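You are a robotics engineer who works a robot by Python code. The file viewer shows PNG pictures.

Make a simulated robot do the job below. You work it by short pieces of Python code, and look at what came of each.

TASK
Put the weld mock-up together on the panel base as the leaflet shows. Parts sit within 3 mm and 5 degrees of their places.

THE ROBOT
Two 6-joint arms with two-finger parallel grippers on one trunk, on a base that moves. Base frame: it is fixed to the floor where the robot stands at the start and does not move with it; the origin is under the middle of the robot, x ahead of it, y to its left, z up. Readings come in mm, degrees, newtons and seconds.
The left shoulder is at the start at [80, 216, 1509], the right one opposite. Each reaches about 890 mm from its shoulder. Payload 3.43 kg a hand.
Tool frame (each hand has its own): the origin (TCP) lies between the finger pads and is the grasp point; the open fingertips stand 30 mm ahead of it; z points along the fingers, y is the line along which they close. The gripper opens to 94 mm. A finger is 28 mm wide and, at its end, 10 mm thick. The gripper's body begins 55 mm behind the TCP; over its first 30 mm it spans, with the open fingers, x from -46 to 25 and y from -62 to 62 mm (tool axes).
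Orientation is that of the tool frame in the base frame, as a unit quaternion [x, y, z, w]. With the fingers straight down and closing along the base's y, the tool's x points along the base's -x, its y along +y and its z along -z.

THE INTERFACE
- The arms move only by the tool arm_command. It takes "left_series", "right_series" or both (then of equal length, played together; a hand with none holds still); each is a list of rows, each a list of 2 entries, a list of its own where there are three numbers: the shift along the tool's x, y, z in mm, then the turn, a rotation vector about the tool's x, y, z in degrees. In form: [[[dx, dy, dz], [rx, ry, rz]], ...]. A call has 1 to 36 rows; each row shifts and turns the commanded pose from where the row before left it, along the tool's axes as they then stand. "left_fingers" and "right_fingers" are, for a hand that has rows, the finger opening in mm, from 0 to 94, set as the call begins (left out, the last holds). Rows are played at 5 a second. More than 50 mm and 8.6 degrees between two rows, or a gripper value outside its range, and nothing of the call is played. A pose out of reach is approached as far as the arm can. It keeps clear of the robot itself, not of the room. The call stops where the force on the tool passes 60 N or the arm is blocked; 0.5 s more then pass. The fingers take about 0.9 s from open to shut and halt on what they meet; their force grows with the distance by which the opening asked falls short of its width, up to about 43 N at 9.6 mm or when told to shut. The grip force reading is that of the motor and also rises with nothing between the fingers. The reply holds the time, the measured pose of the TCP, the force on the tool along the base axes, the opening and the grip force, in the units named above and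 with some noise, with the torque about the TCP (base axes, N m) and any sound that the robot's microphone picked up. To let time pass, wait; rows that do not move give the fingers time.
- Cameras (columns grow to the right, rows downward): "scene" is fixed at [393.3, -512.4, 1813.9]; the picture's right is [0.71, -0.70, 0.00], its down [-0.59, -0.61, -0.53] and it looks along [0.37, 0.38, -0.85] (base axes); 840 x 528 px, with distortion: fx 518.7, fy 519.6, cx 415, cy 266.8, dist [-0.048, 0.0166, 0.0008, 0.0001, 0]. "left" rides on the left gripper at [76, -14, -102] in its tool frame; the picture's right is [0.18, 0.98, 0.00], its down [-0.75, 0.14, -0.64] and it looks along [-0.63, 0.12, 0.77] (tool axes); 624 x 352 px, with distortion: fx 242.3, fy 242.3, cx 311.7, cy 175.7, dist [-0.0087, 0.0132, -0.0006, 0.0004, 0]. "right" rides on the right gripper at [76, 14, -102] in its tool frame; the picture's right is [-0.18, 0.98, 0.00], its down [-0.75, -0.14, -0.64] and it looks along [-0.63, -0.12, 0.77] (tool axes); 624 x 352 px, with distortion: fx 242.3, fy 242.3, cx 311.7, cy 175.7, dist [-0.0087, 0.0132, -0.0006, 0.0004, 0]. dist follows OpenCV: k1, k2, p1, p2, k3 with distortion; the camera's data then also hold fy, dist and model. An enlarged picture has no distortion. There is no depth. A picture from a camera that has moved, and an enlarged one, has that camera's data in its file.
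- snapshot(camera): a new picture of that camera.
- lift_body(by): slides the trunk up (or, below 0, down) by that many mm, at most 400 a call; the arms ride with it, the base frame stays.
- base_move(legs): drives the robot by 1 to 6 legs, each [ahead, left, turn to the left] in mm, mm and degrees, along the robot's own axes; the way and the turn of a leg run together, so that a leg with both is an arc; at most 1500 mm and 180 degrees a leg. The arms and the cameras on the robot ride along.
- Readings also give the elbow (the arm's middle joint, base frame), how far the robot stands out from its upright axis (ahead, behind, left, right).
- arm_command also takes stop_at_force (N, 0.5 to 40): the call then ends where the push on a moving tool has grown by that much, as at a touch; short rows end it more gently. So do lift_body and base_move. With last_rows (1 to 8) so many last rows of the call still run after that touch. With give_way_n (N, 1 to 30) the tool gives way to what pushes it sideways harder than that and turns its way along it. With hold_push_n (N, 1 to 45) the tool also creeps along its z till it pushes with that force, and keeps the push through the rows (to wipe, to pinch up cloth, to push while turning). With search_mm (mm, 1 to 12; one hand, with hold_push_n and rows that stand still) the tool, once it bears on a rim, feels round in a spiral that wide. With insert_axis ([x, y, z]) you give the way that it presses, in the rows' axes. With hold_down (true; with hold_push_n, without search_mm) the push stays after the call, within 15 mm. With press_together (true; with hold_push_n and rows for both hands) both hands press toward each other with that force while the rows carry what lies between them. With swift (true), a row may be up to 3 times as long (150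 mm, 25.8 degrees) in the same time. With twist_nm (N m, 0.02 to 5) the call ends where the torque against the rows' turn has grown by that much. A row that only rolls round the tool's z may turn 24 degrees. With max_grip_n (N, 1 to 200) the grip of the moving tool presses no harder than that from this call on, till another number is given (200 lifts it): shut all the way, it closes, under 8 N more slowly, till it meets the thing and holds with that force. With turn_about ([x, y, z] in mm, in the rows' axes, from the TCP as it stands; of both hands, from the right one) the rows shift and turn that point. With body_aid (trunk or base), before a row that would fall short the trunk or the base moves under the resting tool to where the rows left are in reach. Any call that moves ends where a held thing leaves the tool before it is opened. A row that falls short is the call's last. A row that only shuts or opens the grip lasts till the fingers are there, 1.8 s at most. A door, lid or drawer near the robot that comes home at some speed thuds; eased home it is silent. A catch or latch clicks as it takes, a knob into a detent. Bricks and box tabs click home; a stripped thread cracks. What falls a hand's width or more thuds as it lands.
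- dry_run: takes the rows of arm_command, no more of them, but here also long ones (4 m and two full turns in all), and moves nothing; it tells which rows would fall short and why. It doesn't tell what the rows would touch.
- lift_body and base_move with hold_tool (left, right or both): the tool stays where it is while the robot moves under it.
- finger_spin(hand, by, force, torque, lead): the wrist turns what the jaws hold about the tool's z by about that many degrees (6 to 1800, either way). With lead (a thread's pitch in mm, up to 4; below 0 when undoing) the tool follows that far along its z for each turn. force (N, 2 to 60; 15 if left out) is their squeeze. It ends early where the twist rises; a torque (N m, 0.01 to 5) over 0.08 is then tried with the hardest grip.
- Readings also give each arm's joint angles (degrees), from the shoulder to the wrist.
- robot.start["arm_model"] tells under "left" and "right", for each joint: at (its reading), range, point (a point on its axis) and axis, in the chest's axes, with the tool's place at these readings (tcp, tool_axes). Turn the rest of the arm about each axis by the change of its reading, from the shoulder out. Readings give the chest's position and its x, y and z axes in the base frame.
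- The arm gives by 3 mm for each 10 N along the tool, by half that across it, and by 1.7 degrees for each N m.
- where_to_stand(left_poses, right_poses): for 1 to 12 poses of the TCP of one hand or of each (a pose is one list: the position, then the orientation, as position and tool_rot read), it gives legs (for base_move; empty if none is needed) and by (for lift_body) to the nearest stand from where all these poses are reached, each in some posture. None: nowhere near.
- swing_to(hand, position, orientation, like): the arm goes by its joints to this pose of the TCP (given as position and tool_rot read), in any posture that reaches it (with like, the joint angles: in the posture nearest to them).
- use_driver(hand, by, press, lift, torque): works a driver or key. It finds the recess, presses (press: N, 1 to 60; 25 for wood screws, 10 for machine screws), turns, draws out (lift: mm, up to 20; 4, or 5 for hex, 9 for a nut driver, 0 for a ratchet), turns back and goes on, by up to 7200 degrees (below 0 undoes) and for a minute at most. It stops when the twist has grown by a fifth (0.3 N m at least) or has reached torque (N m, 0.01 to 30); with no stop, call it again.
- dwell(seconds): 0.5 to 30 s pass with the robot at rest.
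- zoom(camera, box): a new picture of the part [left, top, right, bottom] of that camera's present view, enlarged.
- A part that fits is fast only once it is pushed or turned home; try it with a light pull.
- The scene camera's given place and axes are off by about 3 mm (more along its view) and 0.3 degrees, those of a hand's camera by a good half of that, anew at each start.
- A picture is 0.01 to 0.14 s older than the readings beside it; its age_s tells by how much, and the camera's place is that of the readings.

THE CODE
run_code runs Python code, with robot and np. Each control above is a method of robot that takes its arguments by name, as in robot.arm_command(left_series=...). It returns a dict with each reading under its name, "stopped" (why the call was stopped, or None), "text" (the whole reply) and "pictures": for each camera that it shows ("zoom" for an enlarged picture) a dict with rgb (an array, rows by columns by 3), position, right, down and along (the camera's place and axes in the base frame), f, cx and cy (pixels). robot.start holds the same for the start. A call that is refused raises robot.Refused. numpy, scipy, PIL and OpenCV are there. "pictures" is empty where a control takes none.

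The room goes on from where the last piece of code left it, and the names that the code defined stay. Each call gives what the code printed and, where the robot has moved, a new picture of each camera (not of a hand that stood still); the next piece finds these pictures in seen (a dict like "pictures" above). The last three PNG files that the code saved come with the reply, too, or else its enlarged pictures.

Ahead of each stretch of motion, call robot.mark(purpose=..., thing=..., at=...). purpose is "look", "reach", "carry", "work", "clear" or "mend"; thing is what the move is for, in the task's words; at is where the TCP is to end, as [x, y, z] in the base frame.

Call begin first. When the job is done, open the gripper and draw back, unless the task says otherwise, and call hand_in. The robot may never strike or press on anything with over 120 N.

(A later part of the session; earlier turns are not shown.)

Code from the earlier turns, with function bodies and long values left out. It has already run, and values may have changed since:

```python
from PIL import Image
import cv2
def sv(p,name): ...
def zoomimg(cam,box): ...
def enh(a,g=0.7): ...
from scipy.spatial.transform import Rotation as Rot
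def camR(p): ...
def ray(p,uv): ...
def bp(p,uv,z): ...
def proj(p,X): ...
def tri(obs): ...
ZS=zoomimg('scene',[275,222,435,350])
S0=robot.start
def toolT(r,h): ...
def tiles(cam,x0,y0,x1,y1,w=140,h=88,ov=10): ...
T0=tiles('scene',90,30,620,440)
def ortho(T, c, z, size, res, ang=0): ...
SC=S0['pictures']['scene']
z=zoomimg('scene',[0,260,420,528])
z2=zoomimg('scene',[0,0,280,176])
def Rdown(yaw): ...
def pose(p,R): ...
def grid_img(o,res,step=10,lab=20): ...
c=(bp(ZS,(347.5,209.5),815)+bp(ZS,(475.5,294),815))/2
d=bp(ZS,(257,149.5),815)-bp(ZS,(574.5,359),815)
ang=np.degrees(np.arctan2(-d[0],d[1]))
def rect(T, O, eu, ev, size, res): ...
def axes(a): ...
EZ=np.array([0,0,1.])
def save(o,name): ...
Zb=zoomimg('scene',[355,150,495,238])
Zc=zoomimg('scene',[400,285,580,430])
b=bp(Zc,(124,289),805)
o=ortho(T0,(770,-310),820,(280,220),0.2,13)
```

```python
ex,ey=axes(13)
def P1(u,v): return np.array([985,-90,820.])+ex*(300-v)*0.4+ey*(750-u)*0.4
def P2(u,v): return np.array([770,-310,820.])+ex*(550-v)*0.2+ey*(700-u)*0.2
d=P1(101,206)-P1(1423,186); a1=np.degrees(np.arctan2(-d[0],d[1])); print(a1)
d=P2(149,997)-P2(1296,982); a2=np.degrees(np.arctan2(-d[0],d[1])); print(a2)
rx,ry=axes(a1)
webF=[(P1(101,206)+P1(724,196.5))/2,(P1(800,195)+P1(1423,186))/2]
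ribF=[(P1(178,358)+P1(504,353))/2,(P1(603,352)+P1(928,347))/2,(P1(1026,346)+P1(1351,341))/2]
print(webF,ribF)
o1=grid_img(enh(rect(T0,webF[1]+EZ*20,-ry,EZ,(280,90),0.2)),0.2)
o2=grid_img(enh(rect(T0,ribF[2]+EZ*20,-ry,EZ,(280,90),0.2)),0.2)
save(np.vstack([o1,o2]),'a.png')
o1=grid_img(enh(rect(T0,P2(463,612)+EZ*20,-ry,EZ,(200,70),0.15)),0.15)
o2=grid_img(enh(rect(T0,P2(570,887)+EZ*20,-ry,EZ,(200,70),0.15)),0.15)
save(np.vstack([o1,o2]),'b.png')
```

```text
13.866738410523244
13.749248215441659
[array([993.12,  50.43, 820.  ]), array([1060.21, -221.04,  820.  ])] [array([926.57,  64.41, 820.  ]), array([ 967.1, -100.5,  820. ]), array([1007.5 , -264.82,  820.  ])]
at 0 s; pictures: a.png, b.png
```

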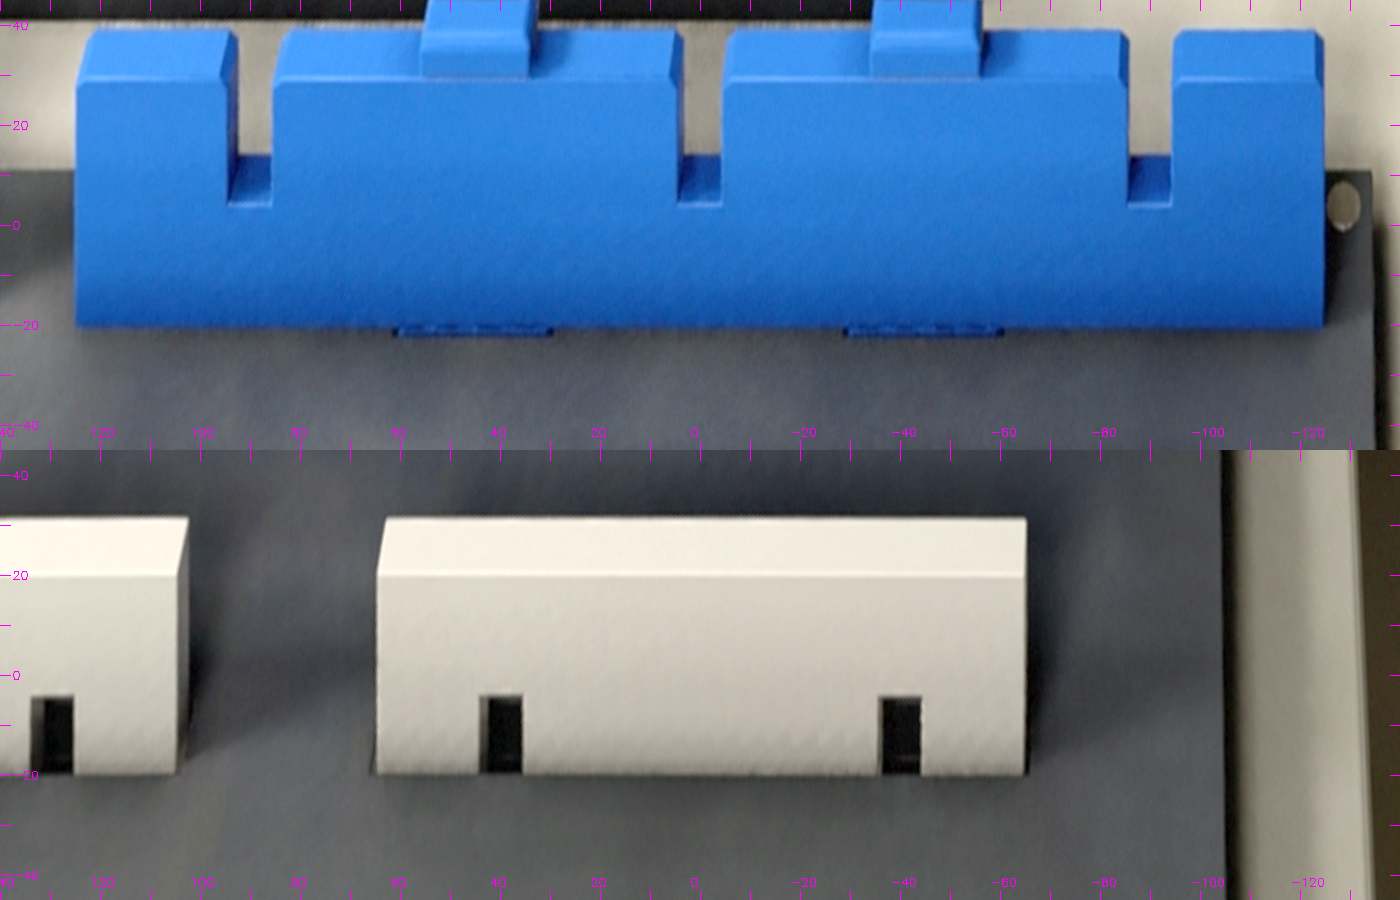

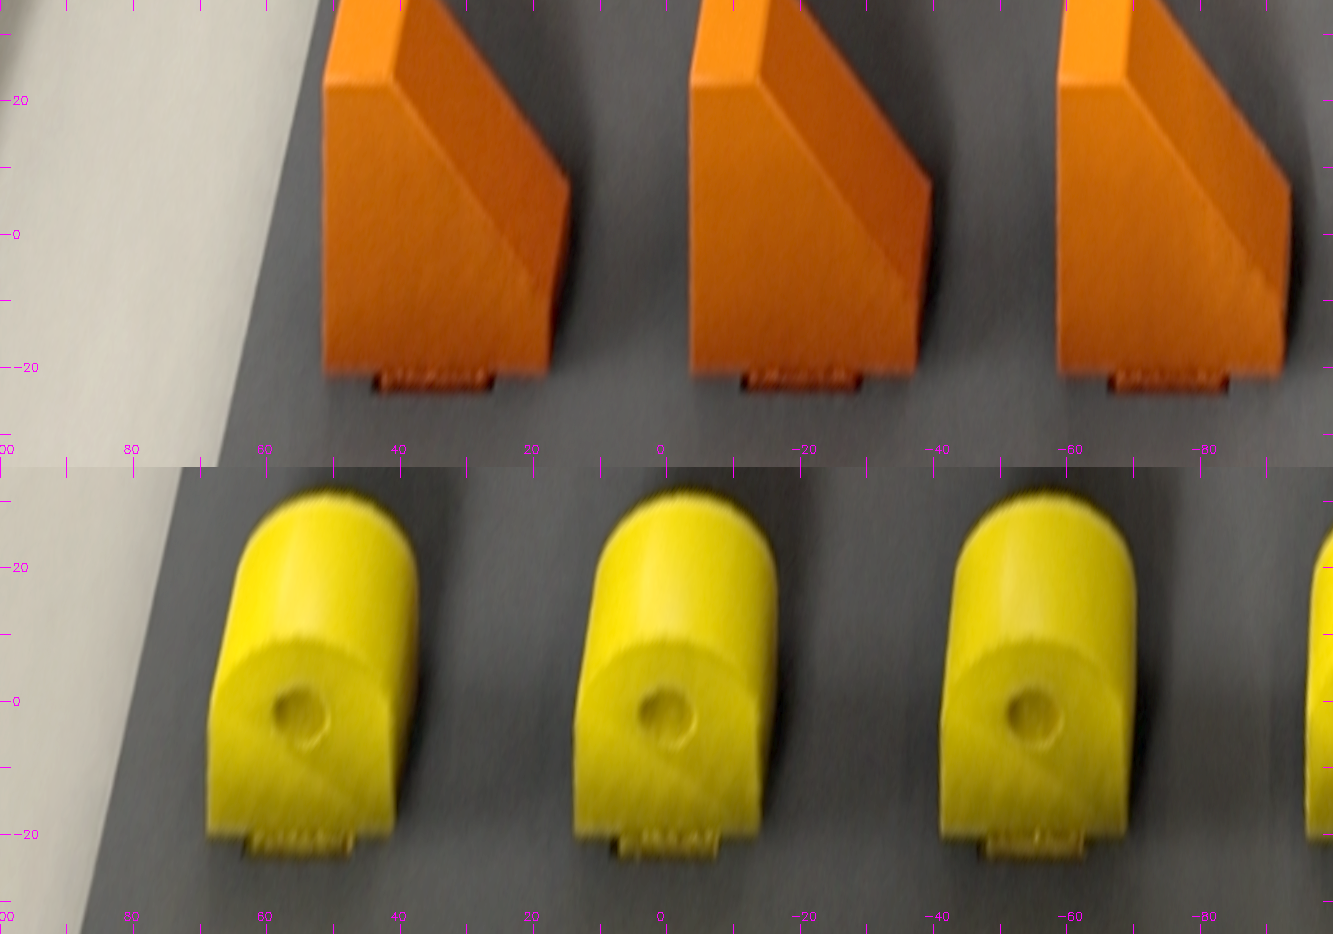

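```python
RT0=tiles('right',0,0,624,352,w=156,h=88,ov=0)
LT0=tiles('left',0,0,624,352,w=156,h=88,ov=0)
print(RT0[0]['f'],RT0[0]['rgb'].shape)
z1=zoomimg('right',[130,110,290,250]); z2=zoomimg('right',[370,85,530,225])
print(z1['rgb'].shape)
save(np.vstack([enh(z1['rgb'],0.5),enh(z2['rgb'],0.5)]),'a.png')
z=zoomimg('scene',[165,190,305,300]); save(enh(z['rgb'],0.5),'b.png')
print('room corner',bp(SC,(643,368),0), bp(SC,(575,526),0))
TX,TY=axes(13.8)
def tf(p): p=np.array(p,float); return np.array([p[...,:2]@TX[:2],p[...,:2]@TY[:2],p[...,2]]).T
def ft(q): q=np.array(q,float); return q[0]*TX+q[1]*TY+q[2]*EZ
print(tf(bp(SC,(643,368),0)), tf(bp(SC,(575,526),0)))
ZLf=zoomimg('scene',[400,20,625,230])
for nm,uv in dict(pedTopL=(147,340),pedBotL=(150,372),leafBL=(158,335),leafTL=(235,26),leafBR=(530,503),leafTR=(676,187)).items():
    print(nm,[tf(bp(ZLf,uv,zz)).round(0) for zz in (805,850,860,1050,1100)])
```

```text
948.9 (350, 624, 3)
(350, 624, 3)
room corner [1480.11 -611.      0.  ] [ 870.28 -751.96    0.  ]
[1291.64 -946.42    0.  ] [ 665.79 -937.84    0.  ]
pedTopL [array([1076.,  -48.,  805.]), array([1040.,  -72.,  850.]), array([1032.,  -78.,  860.]), array([ 878., -180., 1050.]), array([ 837., -207., 1100.])]
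pedBotL [array([1039.,  -76.,  805.]), array([1004.,  -99.,  850.]), array([ 996., -104.,  860.]), array([ 850., -201., 1050.]), array([ 811., -226., 1100.])]
leafBL [array([1089.,  -54.,  805.]), array([1052.,  -78.,  850.]), array([1044.,  -84.,  860.]), array([ 887., -185., 1050.]), array([ 846., -211., 1100.])]
leafTL [array([1611.,  155.,  805.]), array([1551.,  122.,  850.]), array([1537.,  115.,  860.]), array([1283.,  -26., 1050.]), array([1216.,  -63., 1100.])]
leafBR [array([1090., -488.,  805.]), array([1053., -492.,  850.]), array([1045., -493.,  860.]), array([ 889., -513., 1050.]), array([ 848., -518., 1100.])]
leafTR [array([1613., -447.,  805.]), array([1553., -454.,  850.]), array([1540., -455.,  860.]), array([1285., -482., 1050.]), array([1218., -489., 1100.])]
at 0 s; pictures: a.png, b.png
```

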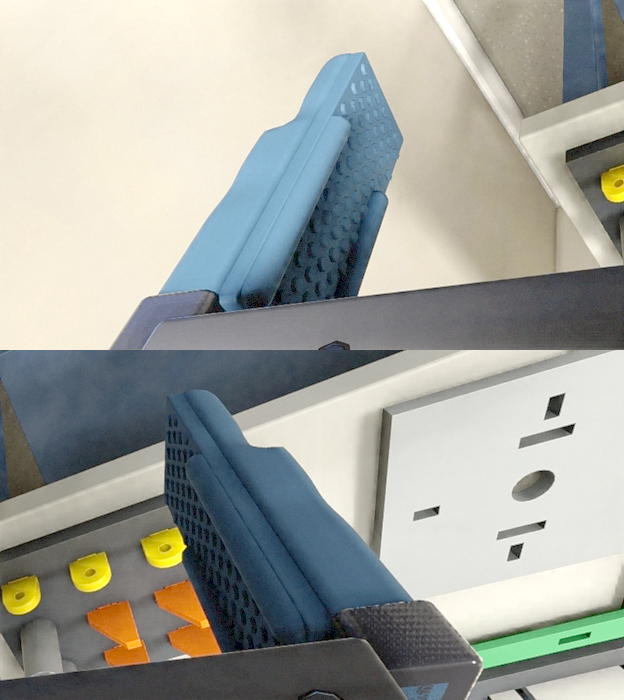

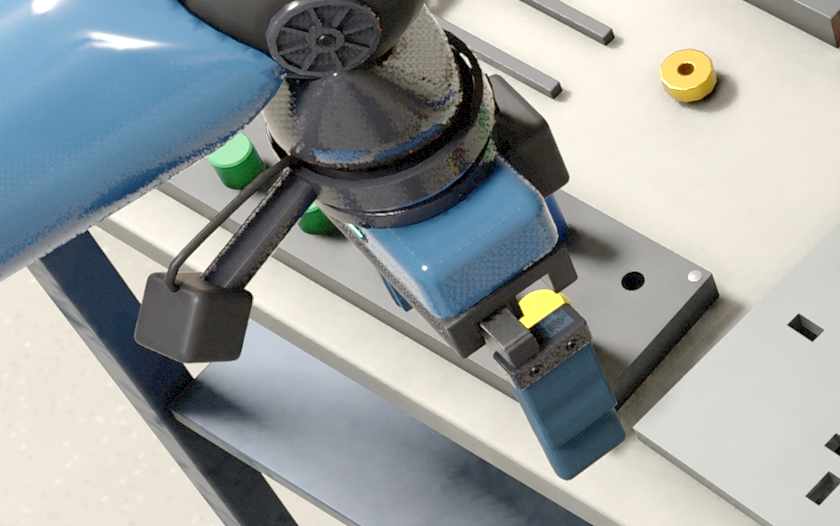

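```python
t,R=toolT(S0,'right')
def bp_plane(p,uv,O,n):
    d=ray(p,uv)[0]; o=np.array(p['position']); return o+d*((np.array(O)-o)@n)/(d@n)
for zz,y,uvs in ((z1,-47,[(362,54),(403,138),(347,120)]),(z2,47,[(168,45),(165,143)])):
    for uv in uvs: print(y,R.T@(bp_plane(zz,uv,t+R[:,1]*y,R[:,1])-t))
for uv in [(335,58),(303,115),(266,131),(235,185),(162,292)]: print('back',R.T@(bp_plane(z1,uv,t+R[:,0]*12,R[:,0])-t))
AM=S0['arm_model']
def fk(h,q):
    m=AM[h]; Rm=np.eye(3); tm=np.zeros(3); pts=[]
    for i in range(7):
        p=np.array(m['point'][i]); pts.append(Rm@p+tm)
        if i==2: continue
        a=np.array(m['axis'][i]); a=a/np.linalg.norm(a)
        Ri=Rot.from_rotvec(a*np.radians(q[i]-m['at'][i])).as_matrix()
        tm=Rm@(p-Ri@p)+tm; Rm=Rm@Ri
    return Rm@np.array(m['tcp'])+tm, Rm@np.array(m['tool_axes']).T, pts
from scipy.optimize import least_squares
def ik(h,p,R,q0=None):
    m=AM[h]; q0=np.array(m['at'] if q0 is None else q0,float); idx=[0,1,3,4,5,6]
    def f(x):
        q=q0.copy(); q[idx]=x; pp,RR,_=fk(h,q)
        return np.r_[pp-p,200*Rot.from_matrix(RR@R.T).as_rotvec()]
    s=least_squares(f,q0[idx]); q=q0.copy(); q[idx]=s.x
    return q,np.linalg.norm(s.fun)
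print(fk('right',AM['right']['at'])[:2])
L1=np.linalg.norm(np.array(AM['right']['point'][3])-AM['right']['point'][1]);L2=np.linalg.norm(np.array(AM['right']['point'][5])-AM['right']['point'][3]);print(L1,L2)
def planar(d,h):  # wrist at horizontal d, h below shoulder
    D=np.hypot(d,h)
    if D>L1+L2: return None
    a=np.degrees(np.arccos((L1**2+D**2-L2**2)/(2*L1*D))); el=180-np.degrees(np.arccos((L1**2+L2**2-D**2)/(2*L1*L2)))
    up=np.degrees(np.arctan2(d,h))-a
    return up,el,up+el   # J2,J4,-J6
for q in (AM['right']['at'],AM['left']['at']): print(q)
print(planar(np.hypot(495.4-79.6,400.8-215.5),228.1))
W=[(980,-188,870),(980,-468,870),(980,-468,920),(919,-497,865),(919,-158,865),(640,-167,870),(640,-167,930),(679,-80,940),(617,-122,870),(617,-122,940),(617,-212,940),(610,-400,850),(610,-400,950),(610,-570,950),(715,-570,970),(835,-519,835),(639,-60,950),(639,-275,950)]
best=[]
for th in (0,10,15,20,25,30,35,40):
  bb=None
  for y0 in range(-400,100,20):
    for zs in range(1250,1510,10):
        a=np.radians(th); sx=255+80*np.cos(a)+216*np.sin(a); sy=y0+80*np.sin(a)-216*np.cos(a)
        m=1e9; j2=1e9
        for w in W:
            d=np.hypot(w[0]-sx,w[1]-sy); s=planar(d,zs-w[2]-205)
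            if s is None: m=-99;break
            m=min(m,(s[1]-15)/2,115-s[2],147-s[1]); j2=min(j2,s[0])
        if bb is None or m>bb[0]: bb=(round(m,1),th,y0,zs,round(sx),round(sy),round(j2))
  print(bb)
```

```text
-47 [ 12.73 -47.    23.92]
-47 [-14.16 -47.    25.19]
-47 [  7.86 -47.     3.53]
47 [15.08 47.   19.26]
47 [-10.16  47.    19.77]
back [ 12.   -54.84  25.79]
back [ 12.   -54.68   1.72]
back [ 12.   -61.65  -2.25]
back [ 12.   -60.97 -19.4 ]
back [ 12.   -62.15 -44.35]
(array([ 496. , -401.2, -433.1]), array([[-1.,  0.,  0.],
       [ 0.,  1., -0.],
       [-0., -0., -1.]]))
364.30131759300565 319.74553945285925
[24.02, 18.88, 0.0, 96.46, -0.02, -115.17, -24.0]
[-20.66, 21.72, 0.0, 87.55, 0.0, -109.27, 20.66]
(np.float64(24.73676305323319), np.float64(84.01212931691614), np.float64(108.74889237014933))
(-99, 0, -400, 1250, 335, -616, 1000000000)
(np.float64(-9.1), 10, -120, 1340, 371, -319, -9)
(np.float64(-1.5), 15, -140, 1380, 388, -328, -14)
(np.float64(0.6), 20, -140, 1390, 404, -316, -15)
(np.float64(3.3), 25, -160, 1410, 419, -322, -18)
(np.float64(5.1), 30, -180, 1430, 432, -327, -20)
(np.float64(6.5), 35, -200, 1440, 444, -331, -22)
(np.float64(7.8), 40, -200, 1440, 455, -314, -22)
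at 0 s; pictures: none, as the robot has not moved
```

```python
def rows_from(p0,R0,poses):
    rows=[]
    for p,R in poses:
        rows.append([[float(v) for v in R0.T@(np.array(p)-p0)],[float(v) for v in Rot.from_matrix(R0.T@R).as_rotvec(degrees=True)]])
        p0,R0=np.array(p,float),R
    return rows
def emu(ws,th,c,zs,h='right'):
    a=np.radians(th); Rr=np.array([[np.cos(a),np.sin(a)],[-np.sin(a),np.cos(a)]])
    P=[(np.r_[Rr@(np.array(w[:2])-c),w[2]+1508.7-zs],Rdown(w[3]-th)) for w in ws]
    t,R=toolT(S0,h)
    return robot.dry_run(**{h+'_series':rows_from(t,R,P)})['text']
c=np.array([255,-53.])
print(emu([(885,-152,930,-30),(980,-188,920,-90),(980,-188,870,-90),(720,-167,900,-90),(720,-167,865,-90),(980,-468,920,-90),(980,-468,870,-90),(640,-167,935,-90),(640,-167,895,-90),(640,-167,865,-90)],30,c,1360))
print(emu([(885,-152,930,-30),(919,-497,860,-90),(679,-257,935,0),(679,-77,935,0),(679,-77,865,0),(617,-122,940,0),(617,-122,860,0),(617,-212,940,0),(617,-212,860,0),(610,-400,850,-90),(610,-400,950,-90),(610,-570,950,-90),(715,-570,970,0),(679,-122,970,0),(835,-519,835,0),(639,-60,950,-90),(639,-275,950,-90)],30,c,1435))
z=zoomimg('scene',[170,240,310,328]); save(enh(z['rgb'],0.5),'a.png')
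zq=zoomimg('scene',[420,410,560,498]); save(enh(zq['rgb'],0.5),'b.png')
```

```text
right hand would fall short: row 4, 8 (row 4: joint 5 at its end (1 is at the shoulder); short by 33.0 mm and 0.0 degrees; another posture of the arm reaches the last pose; with body_aid the robot looks for a place from which the rows are in reach)
right hand would fall short: row 3, 4, 5, 6, 7, 8, 9, 10, 11, 12, 13, 17 (row 3: the arm would meet the robot's body; short by 8.0 mm and 2.0 degrees; no clear posture reaches the last pose from here; it does with the base 0.0 mm ahead and 100.0 to the left; it does with the tool turned by [-26.0, 15.0, 0.0] degrees about the base axes; with body_aid the robot looks for a place from which the rows are in reach)
at 0 s; pictures: scene, a.png, b.png
```

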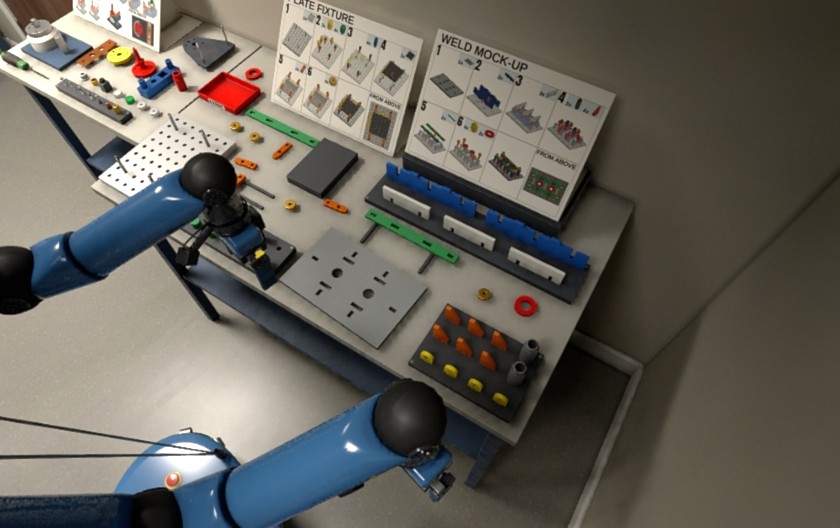

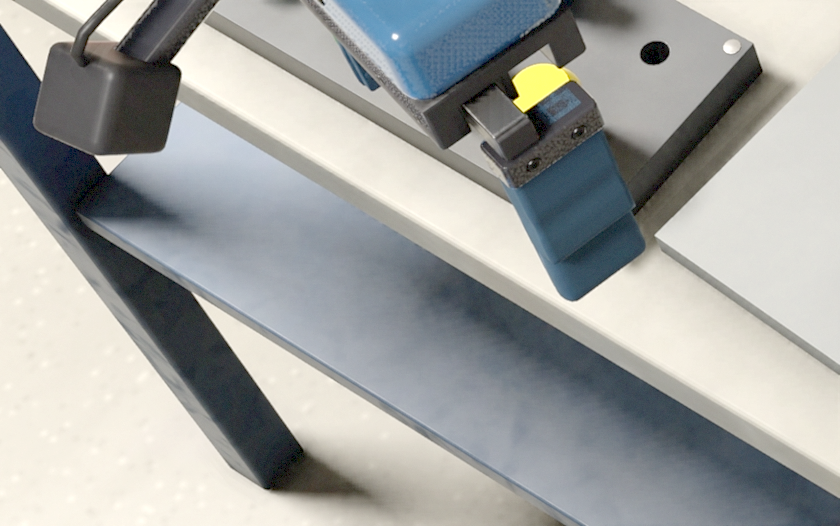

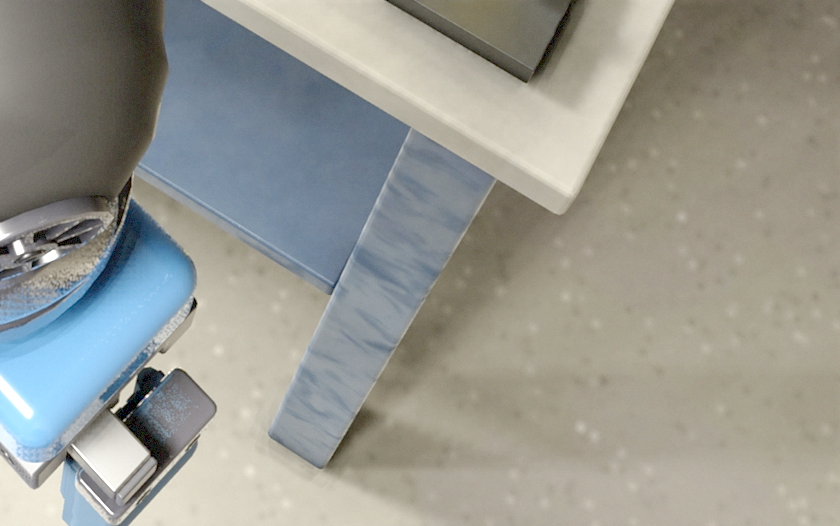

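```python
print(tf(bp(z,(266,488),0)),tf(bp(zq,(270,437),0)),tf(bp(zq,(322,468),0)))
t0,R0=toolT(S0,'right')
import time
def ok(az,d,h):
    p=np.array([80+d*np.cos(np.radians(az)),-216+d*np.sin(np.radians(az)),1508.7-h])
    pm=np.array([80+450*np.cos(np.radians(az)),-216+450*np.sin(np.radians(az)),1508.7-560])
    tx=robot.dry_run(right_series=rows_from(t0,R0,[(pm,Rdown(az)),(p,Rdown(az))]))['text']
    if 'fall short' not in tx: return '.'
    if 'body' in tx.split(';')[0]: return 'B'
    if 'joint' in tx.split(';')[0]: return 'J'
    return 'R'
tt=time.time()
ds=[200,240,280,320,360,400,500,580,620,650]
print(ds)
for az in (-90,-60,-40,-20,0):
    for h in (440,480,520,570):
        print(az,h,' '.join(ok(az,d,h) for d in ds))
    if time.time()-tt>100: break
print(time.time()-tt)
```

```text
[594.24 536.54   0.  ] [ 593.79 -576.96    0.  ] [ 594.92 -609.32    0.  ]
[200, 240, 280, 320, 360, 400, 500, 580, 620, 650]
-90 440 B J J J J J . . . R
-90 480 B B . . . . . . . R
-90 520 B B . . . . . . R R
-90 570 B B . . . . . . R R
-60 440 B J J J J J . . . R
-60 480 B B . . . . . . . R
-60 520 B B . . . . . . R R
-60 570 B B . . . . . . R R
-40 440 B J J J J J . . . R
-40 480 B B . . . . . . . R
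-40 520 B B . . . . . . R R
-40 570 B B . . . . . . R R
-20 440 J J J J J J . . . R
-20 480 . . . . . . . . . R
-20 520 . . . . . . . . R R
-20 570 . . . . . . . R R R
0 440 J J J J J J . . . R
0 480 . . . . . . . . . R
0 520 . . . . . . . . R R
0 570 . . . . . . . . R R
28.090085983276367
at 0 s; pictures: scene
```

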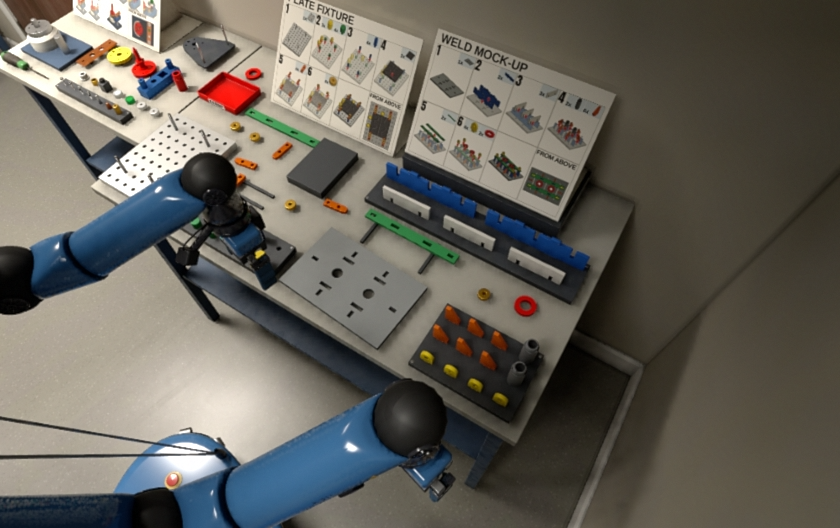

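```python
from scipy.ndimage import map_coordinates, gaussian_filter1d
CAL={c:np.zeros(6) for c in ('scene','left','right')}   # dt(3, cam frame), drot(3, deg)
class View:
    def __init__(s,cam,T,r=None):
        s.cam=cam; s.T=T; s.p0=np.array(T[0]['position'],float); s.R0=camR(T[0]); s.r=r
        s.F=[cv2.GaussianBlur(t['rgb'].astype(np.float32),(0,0),0.6) for t in T]
    def pose(s,cal=None):
        c=(cal or CAL)[s.cam]
        return s.p0+s.R0.T@c[:3], Rot.from_rotvec(c[3:],degrees=True).as_matrix()@s.R0
    def cam_pts(s,X):
        p,R=s.pose(); return (np.asarray(X,float)-p)@R.T
    def sample(s,X):
        sh=X.shape[:-1]; cc=s.cam_pts(X.reshape(-1,3)); n=cc[:,:2]/np.maximum(cc[:,2:],1e-3)
        out=np.zeros((len(n),3),np.float32); ws=np.zeros(len(n),np.float32)
        for t,F in zip(s.T,s.F):
            uv=n*t['f']+[t['cx'],t['cy']]; h,w=F.shape[:2]
            wt=np.clip(np.minimum(np.minimum(uv[:,0],w-1-uv[:,0]),np.minimum(uv[:,1],h-1-uv[:,1])),0,30)*(t['f']/1000)**4
            m=wt>0
            if not m.any(): continue
            val=np.stack([map_coordinates(F[...,k],[uv[m,1],uv[m,0]],order=1) for k in range(3)],-1)
            out[m]+=val*wt[m,None]; ws[m]+=wt[m]
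        out/=np.maximum(ws,1e-9)[:,None]; out[ws==0]=np.nan
        return out.reshape(*sh,3)
    def rect(s,O,eu,ev,size,res):
        W,H=int(round(size[0]/res)),int(round(size[1]/res))
        u,v=np.meshgrid((np.arange(W)-W/2)*res,(np.arange(H)-H/2)*res)
        return np.nan_to_num(s.sample(np.array(O)+u[...,None]*np.array(eu)-v[...,None]*np.array(ev))).astype(np.uint8)
    def hit(s,dc,O,n,cal=None):
        p,R=s.pose(cal); d=dc@R
        return p+d*(((np.asarray(O)-p)@n)/(d@n))[...,None]
def rect_edges(cx,cy,lx,ly,hole=True,step=3.0,trim=1.5):
    # local samples (point xy, normal xy pointing into the material's face)
    out=[]; sg=1 if hole else -1
    for sx in (-1,1):
        k=max(1,int((ly-2*trim)/step)+1)
        for y in (np.linspace(-ly/2+trim,ly/2-trim,k) if k>1 else [0]): out.append((cx+sx*lx/2,cy+y,sg*sx,0))
        k=max(1,int((lx-2*trim)/step)+1)
        for x in (np.linspace(-lx/2+trim,lx/2-trim,k) if k>1 else [0]): out.append((cx+x,cy+sx*ly/2,0,sg*sx))
    return out
def circ_edges(cx,cy,r,hole=True,k=24):
    sg=1 if hole else -1
    return [(cx+r*np.cos(a),cy+r*np.sin(a),sg*np.cos(a),sg*np.sin(a)) for a in np.arange(k)*2*np.pi/k]
BE=[]
for sx in (-1,1):
    for sy in (-1,1):
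        BE+=rect_edges(40*sx,45*sy,8.6,30.6)+rect_edges(61.5*sx,45*sy,16.6,8.6)
    BE+=rect_edges(0,111.5*sx,8.6,16.6)+circ_edges(0,45*sx,12.7)
BE=np.array(BE)
BO=np.array(rect_edges(0,0,180,280,hole=False,step=8,trim=4))
def place(E,P):
    ex,ey=axes(P[3]); O=np.array(P[:3])
    return O+E[:,:1]*ex+E[:,1:2]*ey, E[:,2:3]*ex+E[:,3:4]*ey
def find_edges(v,X,N,up=EZ,hw=3.0,thr=14,facecol=None,inner=None,tw=0.8):
    s=np.arange(inner if inner else hw,-hw-1e-6,-0.05); Tn=np.cross(N,up)
    G=X[:,None,None,:]+s[None,:,None,None]*N[:,None,None,:]+np.linspace(-tw,tw,5)[None,None,:,None]*Tn[:,None,None,:]
    I=v.sample(G).mean(2); off=np.full(len(X),np.nan)
    px=np.linalg.norm(v.cam_pts(X),axis=1)/max(t['f'] for t in v.T)
    for i in range(len(X)):
        if np.isnan(I[i]).any(): continue
        ref=I[i,:6].mean(0)
        if facecol is not None and not facecol(ref): continue
        dev=np.linalg.norm(I[i]-ref,axis=1)/np.sqrt(3)
        j=np.argmax(dev>thr)
        if dev[j]<=thr or j<8: continue
        w=int(max(6,2.5*px[i]/0.05))
        g=np.linalg.norm(gaussian_filter1d(I[i],max(1,0.5*px[i]/0.05),axis=0,order=1),axis=1)
        a,b=max(1,j-w//2),min(len(s)-1,j+w)
        k=a+np.argmax(g[a:b])
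        if k>=len(s)-2: continue
        den=g[k-1]-2*g[k]+g[k+1]
        off[i]=s[k]-0.05*(0.5*(g[k-1]-g[k+1])/den if den<0 and g[k]>=max(g[k-1],g[k+1]) else 0)
    return off
def grey(c): return c.mean()>70 and (c.max()-c.min())<0.16*c.mean()
def fit2d(v,E,P,hws=(3.5,1.5,1.0),**kw):
    P=np.array(P,float)
    for hw in hws:
        X,N=place(E,P); off=find_edges(v,X,N,hw=hw,**kw); m=~np.isnan(off)
        if m.sum()<6: return None
        Y=X[m]+off[m,None]*N[m]
        def f(x):
            X2,N2=place(E[m],[x[0],x[1],P[2],x[2]]); return np.r_[((Y-X2)*N2).sum(1)-x[3],x[3]*2]
        s=least_squares(f,[P[0],P[1],P[3],0],loss='cauchy',f_scale=0.15*hw)
        P[[0,1,3]]=s.x[:3]
    res=s.fun[:-1]
    return dict(P=P,E=E[m],dc=v.cam_pts(Y),res=res,v=v,n=int(m.sum()),bias=s.x[3],mad=np.median(np.abs(res)))
VS0=View('scene',T0); VL0=View('left',LT0,S0); VR0=View('right',RT0,S0)
BASE=np.array([699.6,-0.6,815,9.57])
OBS=[]
for v,P in ((VS0,BASE),(VL0,BASE+[1,-1,0,0]),(VR0,BASE+[0,3,0,0])):
    o=fit2d(v,BE,P,hws=(4,3,2,1.5),facecol=grey); print(v.cam,o['P'],o['n'],len(BE),o['bias'],o['mad']); OBS.append(o)
def draw(v,E,P,size,res=0.25,g=0.7):
    ex,ey=axes(P[3]); o=enh(v.rect(P[:3],-ey,ex,size,res),g).copy(); H,W=o.shape[:2]
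    for e in E: cv2.circle(o,(int(round(W/2-e[1]/res)),int(round(H/2-e[0]/res))),1,(255,0,0),-1)
    return o
save(np.vstack([draw(o['v'],np.vstack([BE,BO]),o['P'],(300,200),0.35) for o in OBS[1:]]),'a.png')
```

```text
scene [699.73  -0.45 815.     9.57] 228 228 0.06807362169085426 0.0596635074317872
left [697.47  -0.23 815.     9.36] 192 228 -0.026674781859118337 0.34738596759472384
right [705.65   3.89 815.     9.2 ] 194 228 0.016175774280510105 0.3225987605606452
at 0 s; pictures: a.png
```

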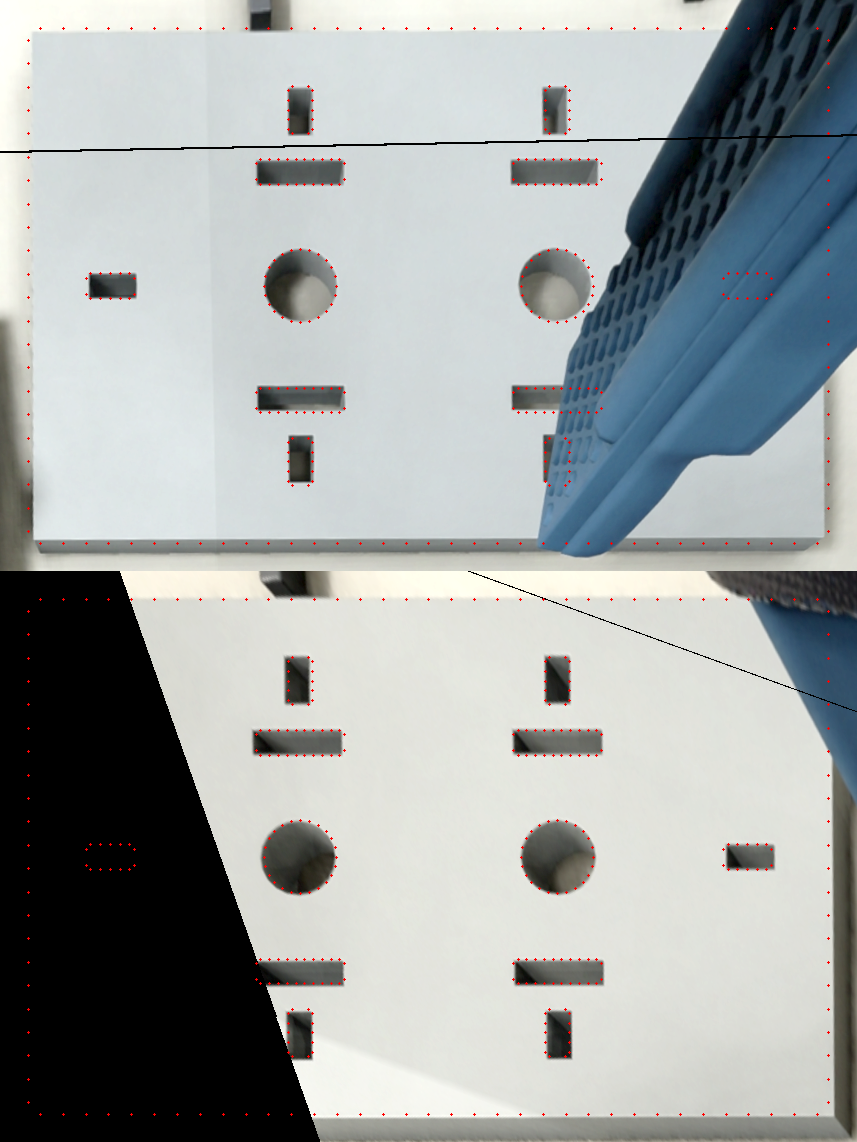

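```python
CAMS=['scene','left','right']
OBJ={'base0':BASE.copy()}
for o in OBS: o['obj']='base0'
EXTRA=[]
def bundle(verbose=True,zlink=True):
    names=sorted(set(o['obj'] for o in OBS)); views=[]
    for o in OBS:
        if o['v'] not in views and o['v'].cam!='scene': views.append(o['v'])
    x0=np.concatenate([CAL[c] for c in CAMS]+[OBJ[n] for n in names]+[np.zeros(len(OBS))]+[np.zeros(6*len(views))])
    def unpack(x):
        cal={c:x[6*i:6*i+6] for i,c in enumerate(CAMS)}
        ob={n:x[18+4*i:22+4*i].copy() for i,n in enumerate(names)}
        k=18+4*len(names)
        return cal,ob,x[k:k+len(OBS)],x[k+len(OBS):].reshape(-1,6)
    def rs(x):
        cal,ob,bias,vn=unpack(x); out=[]
        for o,b in zip(OBS,bias):
            v=o['v']; P=ob[o['obj']]; c2=dict(cal)
            if v in views: c2[v.cam]=cal[v.cam]+vn[views.index(v)]
            Y=v.hit(o['dc'],P[:3],EZ,c2); X,N=place(o['E'],P)
            out.append(((Y-X)*N).sum(1)-b)
        return out
    def f(x):
        cal,ob,bias,vn=unpack(x); out=[]
        for o,r in zip(OBS,rs(x)):
            r=r/0.15; r=np.sign(r)*np.sqrt(np.log1p(r*r)); out.append(r*min(1,np.sqrt(60/len(r))))
        out+= [cal['scene']/[3,3,5,.3,.3,.3],cal['left']/[1.7,1.7,2.5,.2,.2,.2],cal['right']/[1.7,1.7,2.5,.2,.2,.2],bias/0.15,(vn/VN).ravel()]
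        zs=[ob[n][2] for n in names if n.startswith('base')]
        out.append(np.diff(zs)/0.02)
        for e in EXTRA: out.append(e(cal,ob))
        return np.concatenate(out)
    s=least_squares(f,x0,x_scale='jac')
    cal,ob,bias,vn=unpack(s.x)
    for c in CAMS: CAL[c]=cal[c].copy()
    OBJ.update(ob)
    if verbose:
        sd=np.sqrt(np.diag(np.linalg.pinv(s.jac.T@s.jac)))
        for i,c in enumerate(CAMS): print(c,CAL[c],'sd',sd[6*i:6*i+6])
        for i,n in enumerate(names): print(n,ob[n],'sd',sd[18+4*i:22+4*i])
        print('mad',np.array([np.median(np.abs(r)) for r in rs(s.x)])); print('view noise',np.abs(vn).max(0))
VN=np.array([.1,.1,.1,.03,.03,.03])
bundle()
OBS=[dict(fit2d(v,BE,OBJ['base0'],hws=(1.5,1.5),facecol=grey),obj='base0') for v in (VS0,VL0,VR0)]
bundle()
c=np.array([262,-94.])
print(emu([(885,-152,930,-30),(980,-188,920,-90),(980,-188,870,-90),(720,-167,890,-90),(720,-167,865,-90),(980,-468,890,-90),(980,-468,870,-90),(640,-167,890,-90),(640,-167,865,-90)],20,c,1370))
print(emu([(885,-152,930,-30),(919,-497,860,-90),(679,-257,935,0),(679,-77,935,0),(679,-77,865,0),(617,-122,940,0),(617,-122,860,0),(617,-212,940,0),(617,-212,860,0),(679,-282,940,-90),(679,-282,860,-90),(665,-400,860,-90),(665,-400,950,-90),(715,-570,950,0),(679,-122,950,0),(639,-60,950,-90),(639,-275,950,-90),(610,-400,850,-90),(835,-519,835,0)],20,c,1430))
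```

```text
scene [-1.03  0.84  2.97 -0.09 -0.09 -0.01] sd [1.84 1.7  1.72 0.07 0.1  0.11]
left [-0.2   2.11 -2.15  0.12 -0.01  0.03] sd [1.21 1.24 1.69 0.08 0.1  0.1 ]
right [-0.31 -1.59  1.84 -0.04  0.03  0.16] sd [1.2  1.22 1.68 0.05 0.09 0.1 ]
base0 [701.47  -0.11 814.83   9.53] sd [1.44 1.29 1.51 0.12]
mad [0.05 0.06 0.03]
view noise [0.   0.01 0.   0.   0.   0.  ]
scene [-0.84  0.88  2.94 -0.09 -0.08  0.01] sd [1.83 1.7  1.72 0.07 0.1  0.11]
left [-0.29  2.1  -2.19  0.12 -0.    0.04] sd [1.2  1.24 1.69 0.08 0.1  0.1 ]
right [-0.17 -1.64  1.76 -0.03  0.06  0.17] sd [1.19 1.22 1.68 0.05 0.09 0.1 ]
base0 [701.47  -0.26 814.8    9.55] sd [1.44 1.29 1.51 0.12]
mad [0.05 0.05 0.04]
view noise [0.   0.01 0.   0.   0.   0.  ]
every row is in reach
right hand would fall short: row 18, 19 (row 18: the arm would meet the robot's body; short by 135.0 mm and 0.0 degrees; another posture of the arm reaches the last pose; with body_aid the robot looks for a place from which the rows are in reach)
at 0 s; pictures: scene
```

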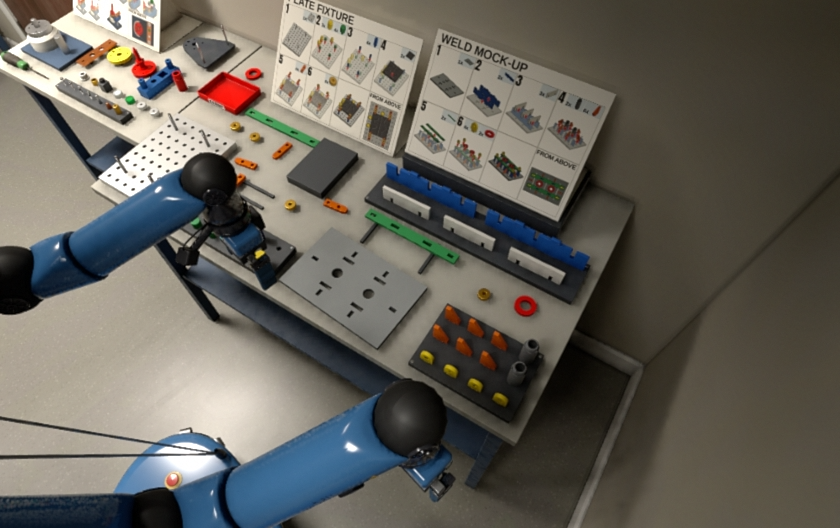

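```python
def drive_to(cx,cy,hd,cur):
    x,y,h=cur; th=np.radians(hd-h); a=np.radians(h)+th/2
    D=np.array([cx-x,cy-y]); k=1 if abs(th)<1e-6 else (th/2)/np.sin(th/2)
    v=k*np.array([[np.cos(a),np.sin(a)],[-np.sin(a),np.cos(a)]])@D
    return [float(v[0]),float(v[1]),float(hd-h)]
tgt=ft([262,-94,0])
leg=drive_to(tgt[0],tgt[1],33.8,(0,0,0)); print(tgt,leg)
robot.mark(purpose='reach',thing='blue web',at=[float(v) for v in ft([865,-301,1074])])
r=robot.base_move(legs=[leg]); print(r['text'])
```

```text
[276.86 -28.79   0.  ] [260.2911130539695, -109.61362627813233, 33.8]
time: 3.2
left_position: [690.6, 300.2, 1050.0]
left_tool_rot: [-0.29, 0.957, 0.0, 0.0]
left_wrist_force: [-0.3, 0.0, 1.5]
left_torque: [0.01, -0.01, 0.05]
left_opening: 93.9
left_gripper_force: 0.1
left_joint angles: [-20.7, 21.7, 0.0, 87.5, 0.0, -109.3, 20.7]
left_elbow: [389.1, 230.2, 1184.0]
right_position: [910.2, -91.8, 1074.9]
right_tool_rot: [-0.289, 0.957, 0.0, 0.002]
right_wrist_force: [-0.4, 0.7, 0.3]
right_torque: [0.0, -0.02, -0.01]
right_opening: 94.1
right_gripper_force: 0.1
right_joint angles: [24.0, 18.9, 0.0, 96.4, 0.0, -115.2, -24.0]
right_elbow: [614.1, -139.4, 1178.3]
trunk travel left (down, up): [-840.0, 0.0]
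robot x, y, heading: [272.7, -31.4, 33.6]
stands out: [578.0, 371.0, 362.0, 463.0]
chest position: [274.2, -31.9, 1509.4]
chest axes: [[0.8327, 0.5537, 0.001], [-0.5537, 0.8327, -0.0001], [-0.0009, -0.0004, 1.0]]
at 3 s; pictures: scene, right, left
```

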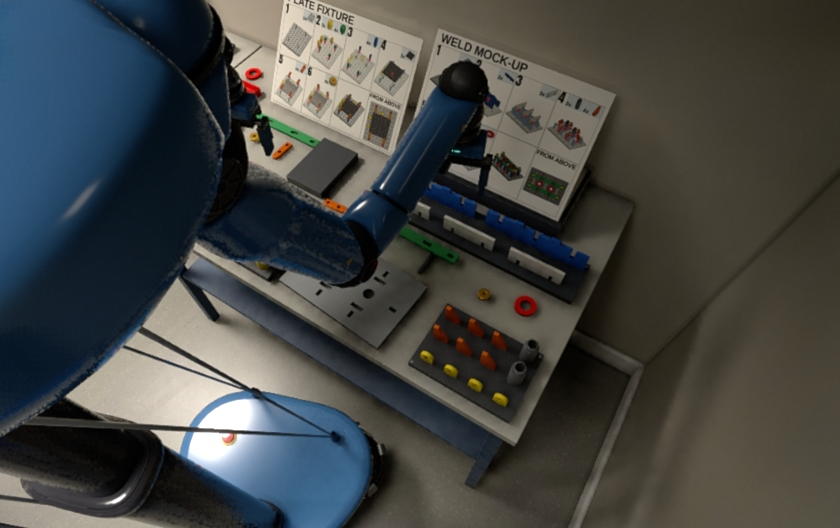

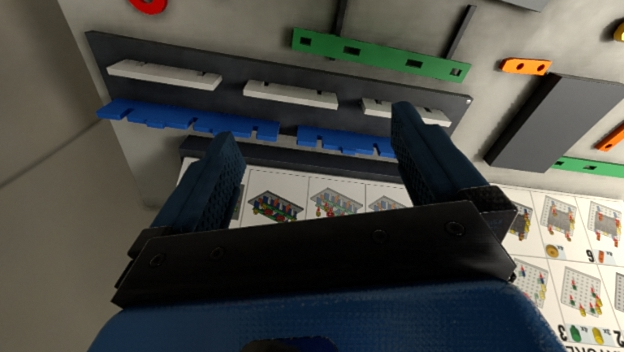

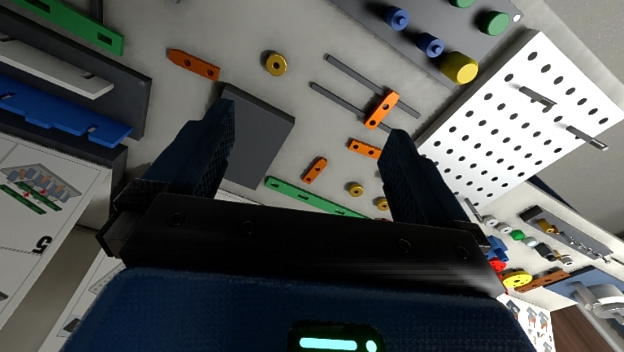

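```python
def look(cam,box=(0,0,624,264),w=130,h=73,ov=6,r=None):
    T=[]; x0,y0,x1,y1=box
    nx=max(1,int(np.ceil((x1-x0-ov)/(w-ov)))); ny=max(1,int(np.ceil((y1-y0-ov)/(h-ov))))
    for y in (np.linspace(y0,y1-h,ny) if ny>1 else [y0]):
        for x in (np.linspace(x0,x1-w,nx) if nx>1 else [x0]):
            T.append(zoomimg(cam,[int(x),int(y),int(x)+w,int(y)+h]))
    return View(cam,T,r)
R1=r
VR1=look('right',r=r); VL1=look('left',r=r)
for h,v in (('left',VL1),('right',VR1)):
    t,R=toolT(r,h); print(h,R.T@(v.p0-t), np.array2string(v.R0@R,precision=4))
def green(c): return c[1]>1.25*c[0] and c[1]>40
S1=np.array([879,6,819,12.5])
ex,ey=axes(S1[3])
o1=grid_img(enh(VS0.rect(S1[:3],-ey,ex,(280,50),0.2)),0.2)
o2=grid_img(enh(VR1.rect(S1[:3],-ey,ex,(280,50),0.2)),0.2)
S2=np.array([884,518,811,13]); ex,ey=axes(S2[3])
o3=grid_img(enh(VS0.rect(S2[:3],-ey,ex,(280,70),0.2)),0.2)
o4=grid_img(enh(VL1.rect(S2[:3],-ey,ex,(280,70),0.2)),0.2)
save(np.vstack([o1,o2,o3,o4]),'a.png')
```

```text
left [  76.53  -12.89 -103.6 ] [[ 0.1822  0.9833 -0.0001]
 [-0.7537  0.1396 -0.6422]
 [-0.6314  0.1171  0.7666]]
right [  76.03   14.77 -104.31] [[-0.1843  0.9829 -0.0006]
 [-0.7544 -0.1418 -0.641 ]
 [-0.6301 -0.1176  0.7676]]
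at 3 s; pictures: a.png
```

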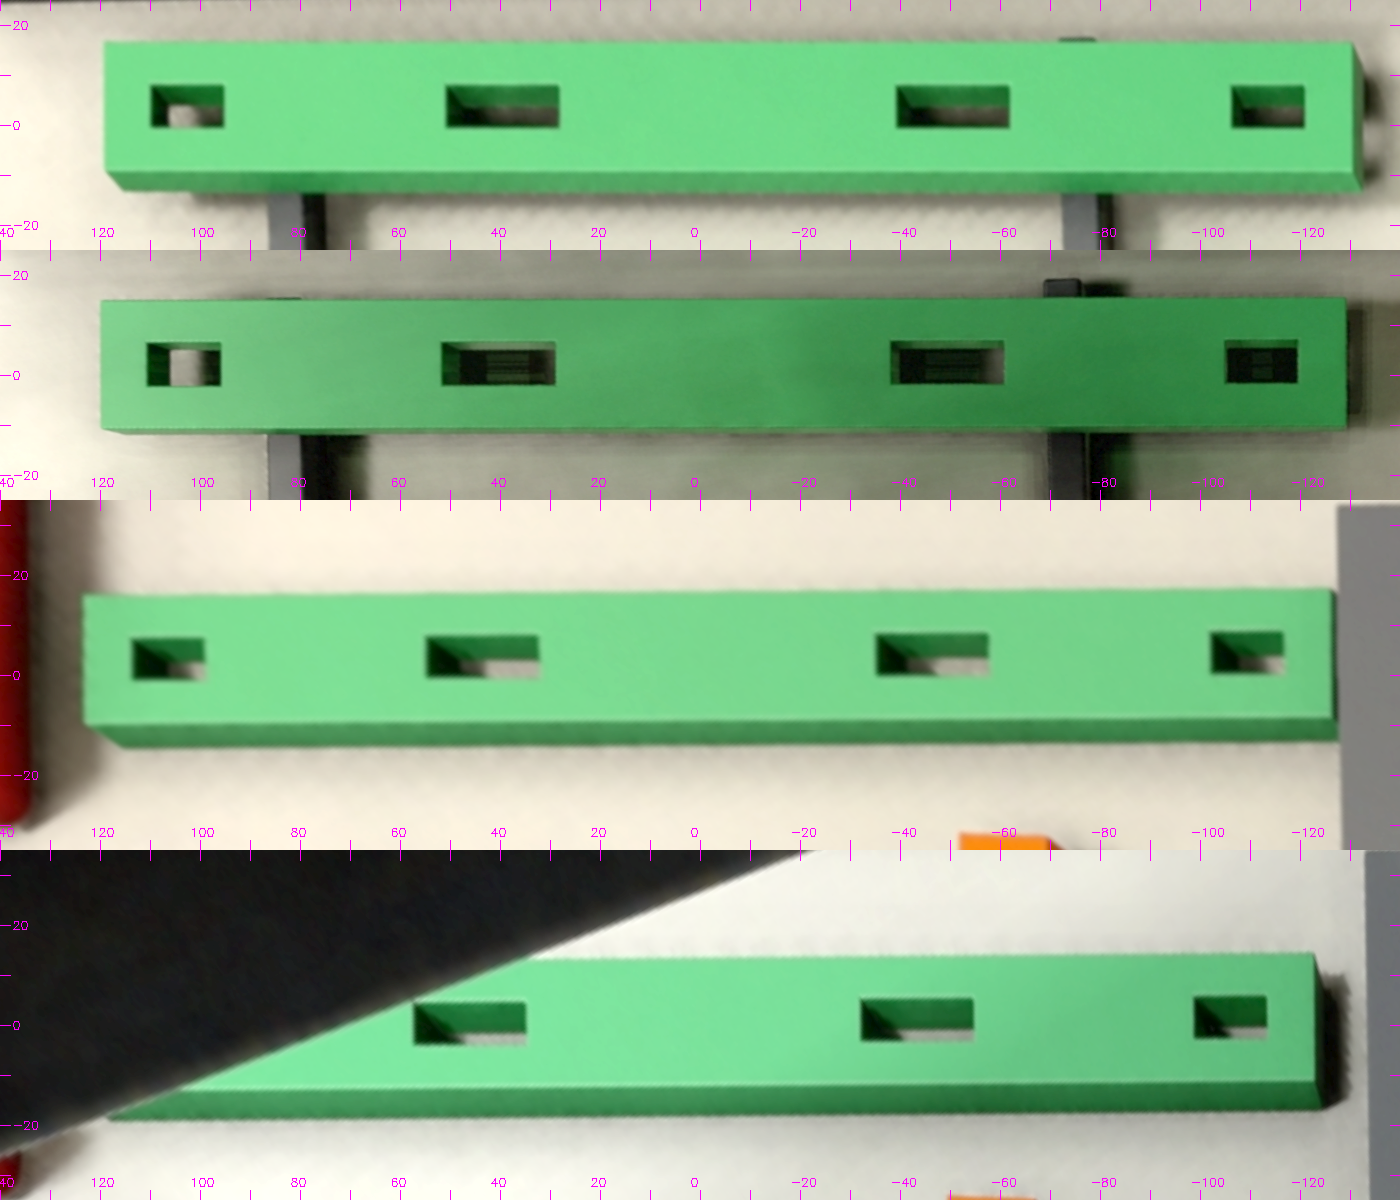

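```python
SE=[]
for sy in (-1,1): SE+=rect_edges(0,45*sy,8.6,22.6,step=2.5)+rect_edges(0,108*sy,8.6,14.6,step=2.5)
SE+=rect_edges(0,0,26,250,hole=False,step=8,trim=3); SE=np.array(SE)
def shift(P,dx,dy,da=0):
    ex,ey=axes(P[3]); P=np.array(P,float); P[:3]+=ex*dx+ey*dy; P[3]+=da; return P
MOUNT={'left':[],'right':[]}
def logmount(r):
    for h in ('left','right'):
        p=robot.snapshot(camera=h)['pictures'][h]; t,R=toolT(r,h)
        MOUNT[h].append(np.r_[R.T@(p['position']-t),Rot.from_matrix(camR(p)@R@MR0[h].T).as_rotvec(degrees=True)])
MR0={}
for h in ('left','right'):
    p=S0['pictures'][h]; t,R=toolT(S0,h); MR0[h]=camR(p)@R; MOUNT[h].append(np.r_[R.T@(p['position']-t),0,0,0])
logmount(R1)
def addobs(name,E,vs,hws=(3,2,1.5),**kw):
    for v,P in vs:
        o=fit2d(v,E,P,hws=hws,**kw)
        if o is None: print('none',name,v.cam); continue
        print(name,v.cam,o['P'],o['n'],len(E),round(o['bias'],2),round(o['mad'],2)); o['obj']=name; OBS.append(o)
        OBJ.setdefault(name,o['P'].copy())
addobs('strip1',SE,[(VS0,shift(S1,3.7,-5.5)),(VR1,shift(S1,2.4,-4.6)),(VR0,shift(S1,3,-5)),(VL1,shift(S1,3,-5))],facecol=green,thr=10)
addobs('strip2',SE,[(VS0,shift(S2,3.7,-1.5,.3)),(VL1,shift(S2,0.6,1.5,.5))],facecol=green,thr=10)
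VN=np.array([.3,.3,.3,.05,.05,.05])
bundle()
rx,ry=axes(13.85)
ims=[]
for v in (VS0,VR1):
    ims.append(grid_img(enh(v.rect(ribF[1]+rx*4+EZ*40,-ry,rx,(500,40),0.33)),0.33))
for v in (VS0,VR1):
    ims.append(grid_img(enh(v.rect((webF[0]+webF[1])/2+rx*4+EZ*50,-ry,rx,(550,40),0.363)),0.363))
save(np.vstack(ims),'a.png')
```

```text
strip1 scene [883.84   1.47 819.    12.47] 144 144 0.03 0.03
strip1 right [882.44   2.1  819.    12.63] 144 144 0.12 0.07
strip1 right [883.97   1.43 819.    12.55] 78 144 -0.17 0.05
strip1 left [882.36   3.46 819.    12.69] 53 144 0.09 0.03
strip2 scene [888.12 517.47 811.    13.33] 144 144 0.03 0.05
strip2 left [884.32 519.81 811.    13.47] 110 144 0.07 0.05
scene [ 0.11 -0.41  1.55  0.01  0.03  0.15] sd [1.14 1.38 1.57 0.05 0.06 0.08]
left [-1.02  0.38 -3.6   0.15 -0.05  0.11] sd [0.75 1.02 1.35 0.07 0.08 0.08]
right [-1.29 -1.69  0.93 -0.05 -0.05  0.23] sd [0.79 1.15 1.49 0.06 0.07 0.07]
base0 [699.42  -0.53 815.07   9.71] sd [0.83 0.9  1.46 0.09]
strip1 [881.81   1.65 819.2   12.69] sd [0.87 1.1  1.46 0.09]
strip2 [885.09 519.25 809.26  13.53] sd [0.86 1.11 1.55 0.09]
mad [0.06 0.06 0.04 0.03 0.06 0.04 0.03 0.04 0.03]
view noise [0.22 0.11 0.16 0.02 0.05 0.07]
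at 3 s; pictures: a.png
```

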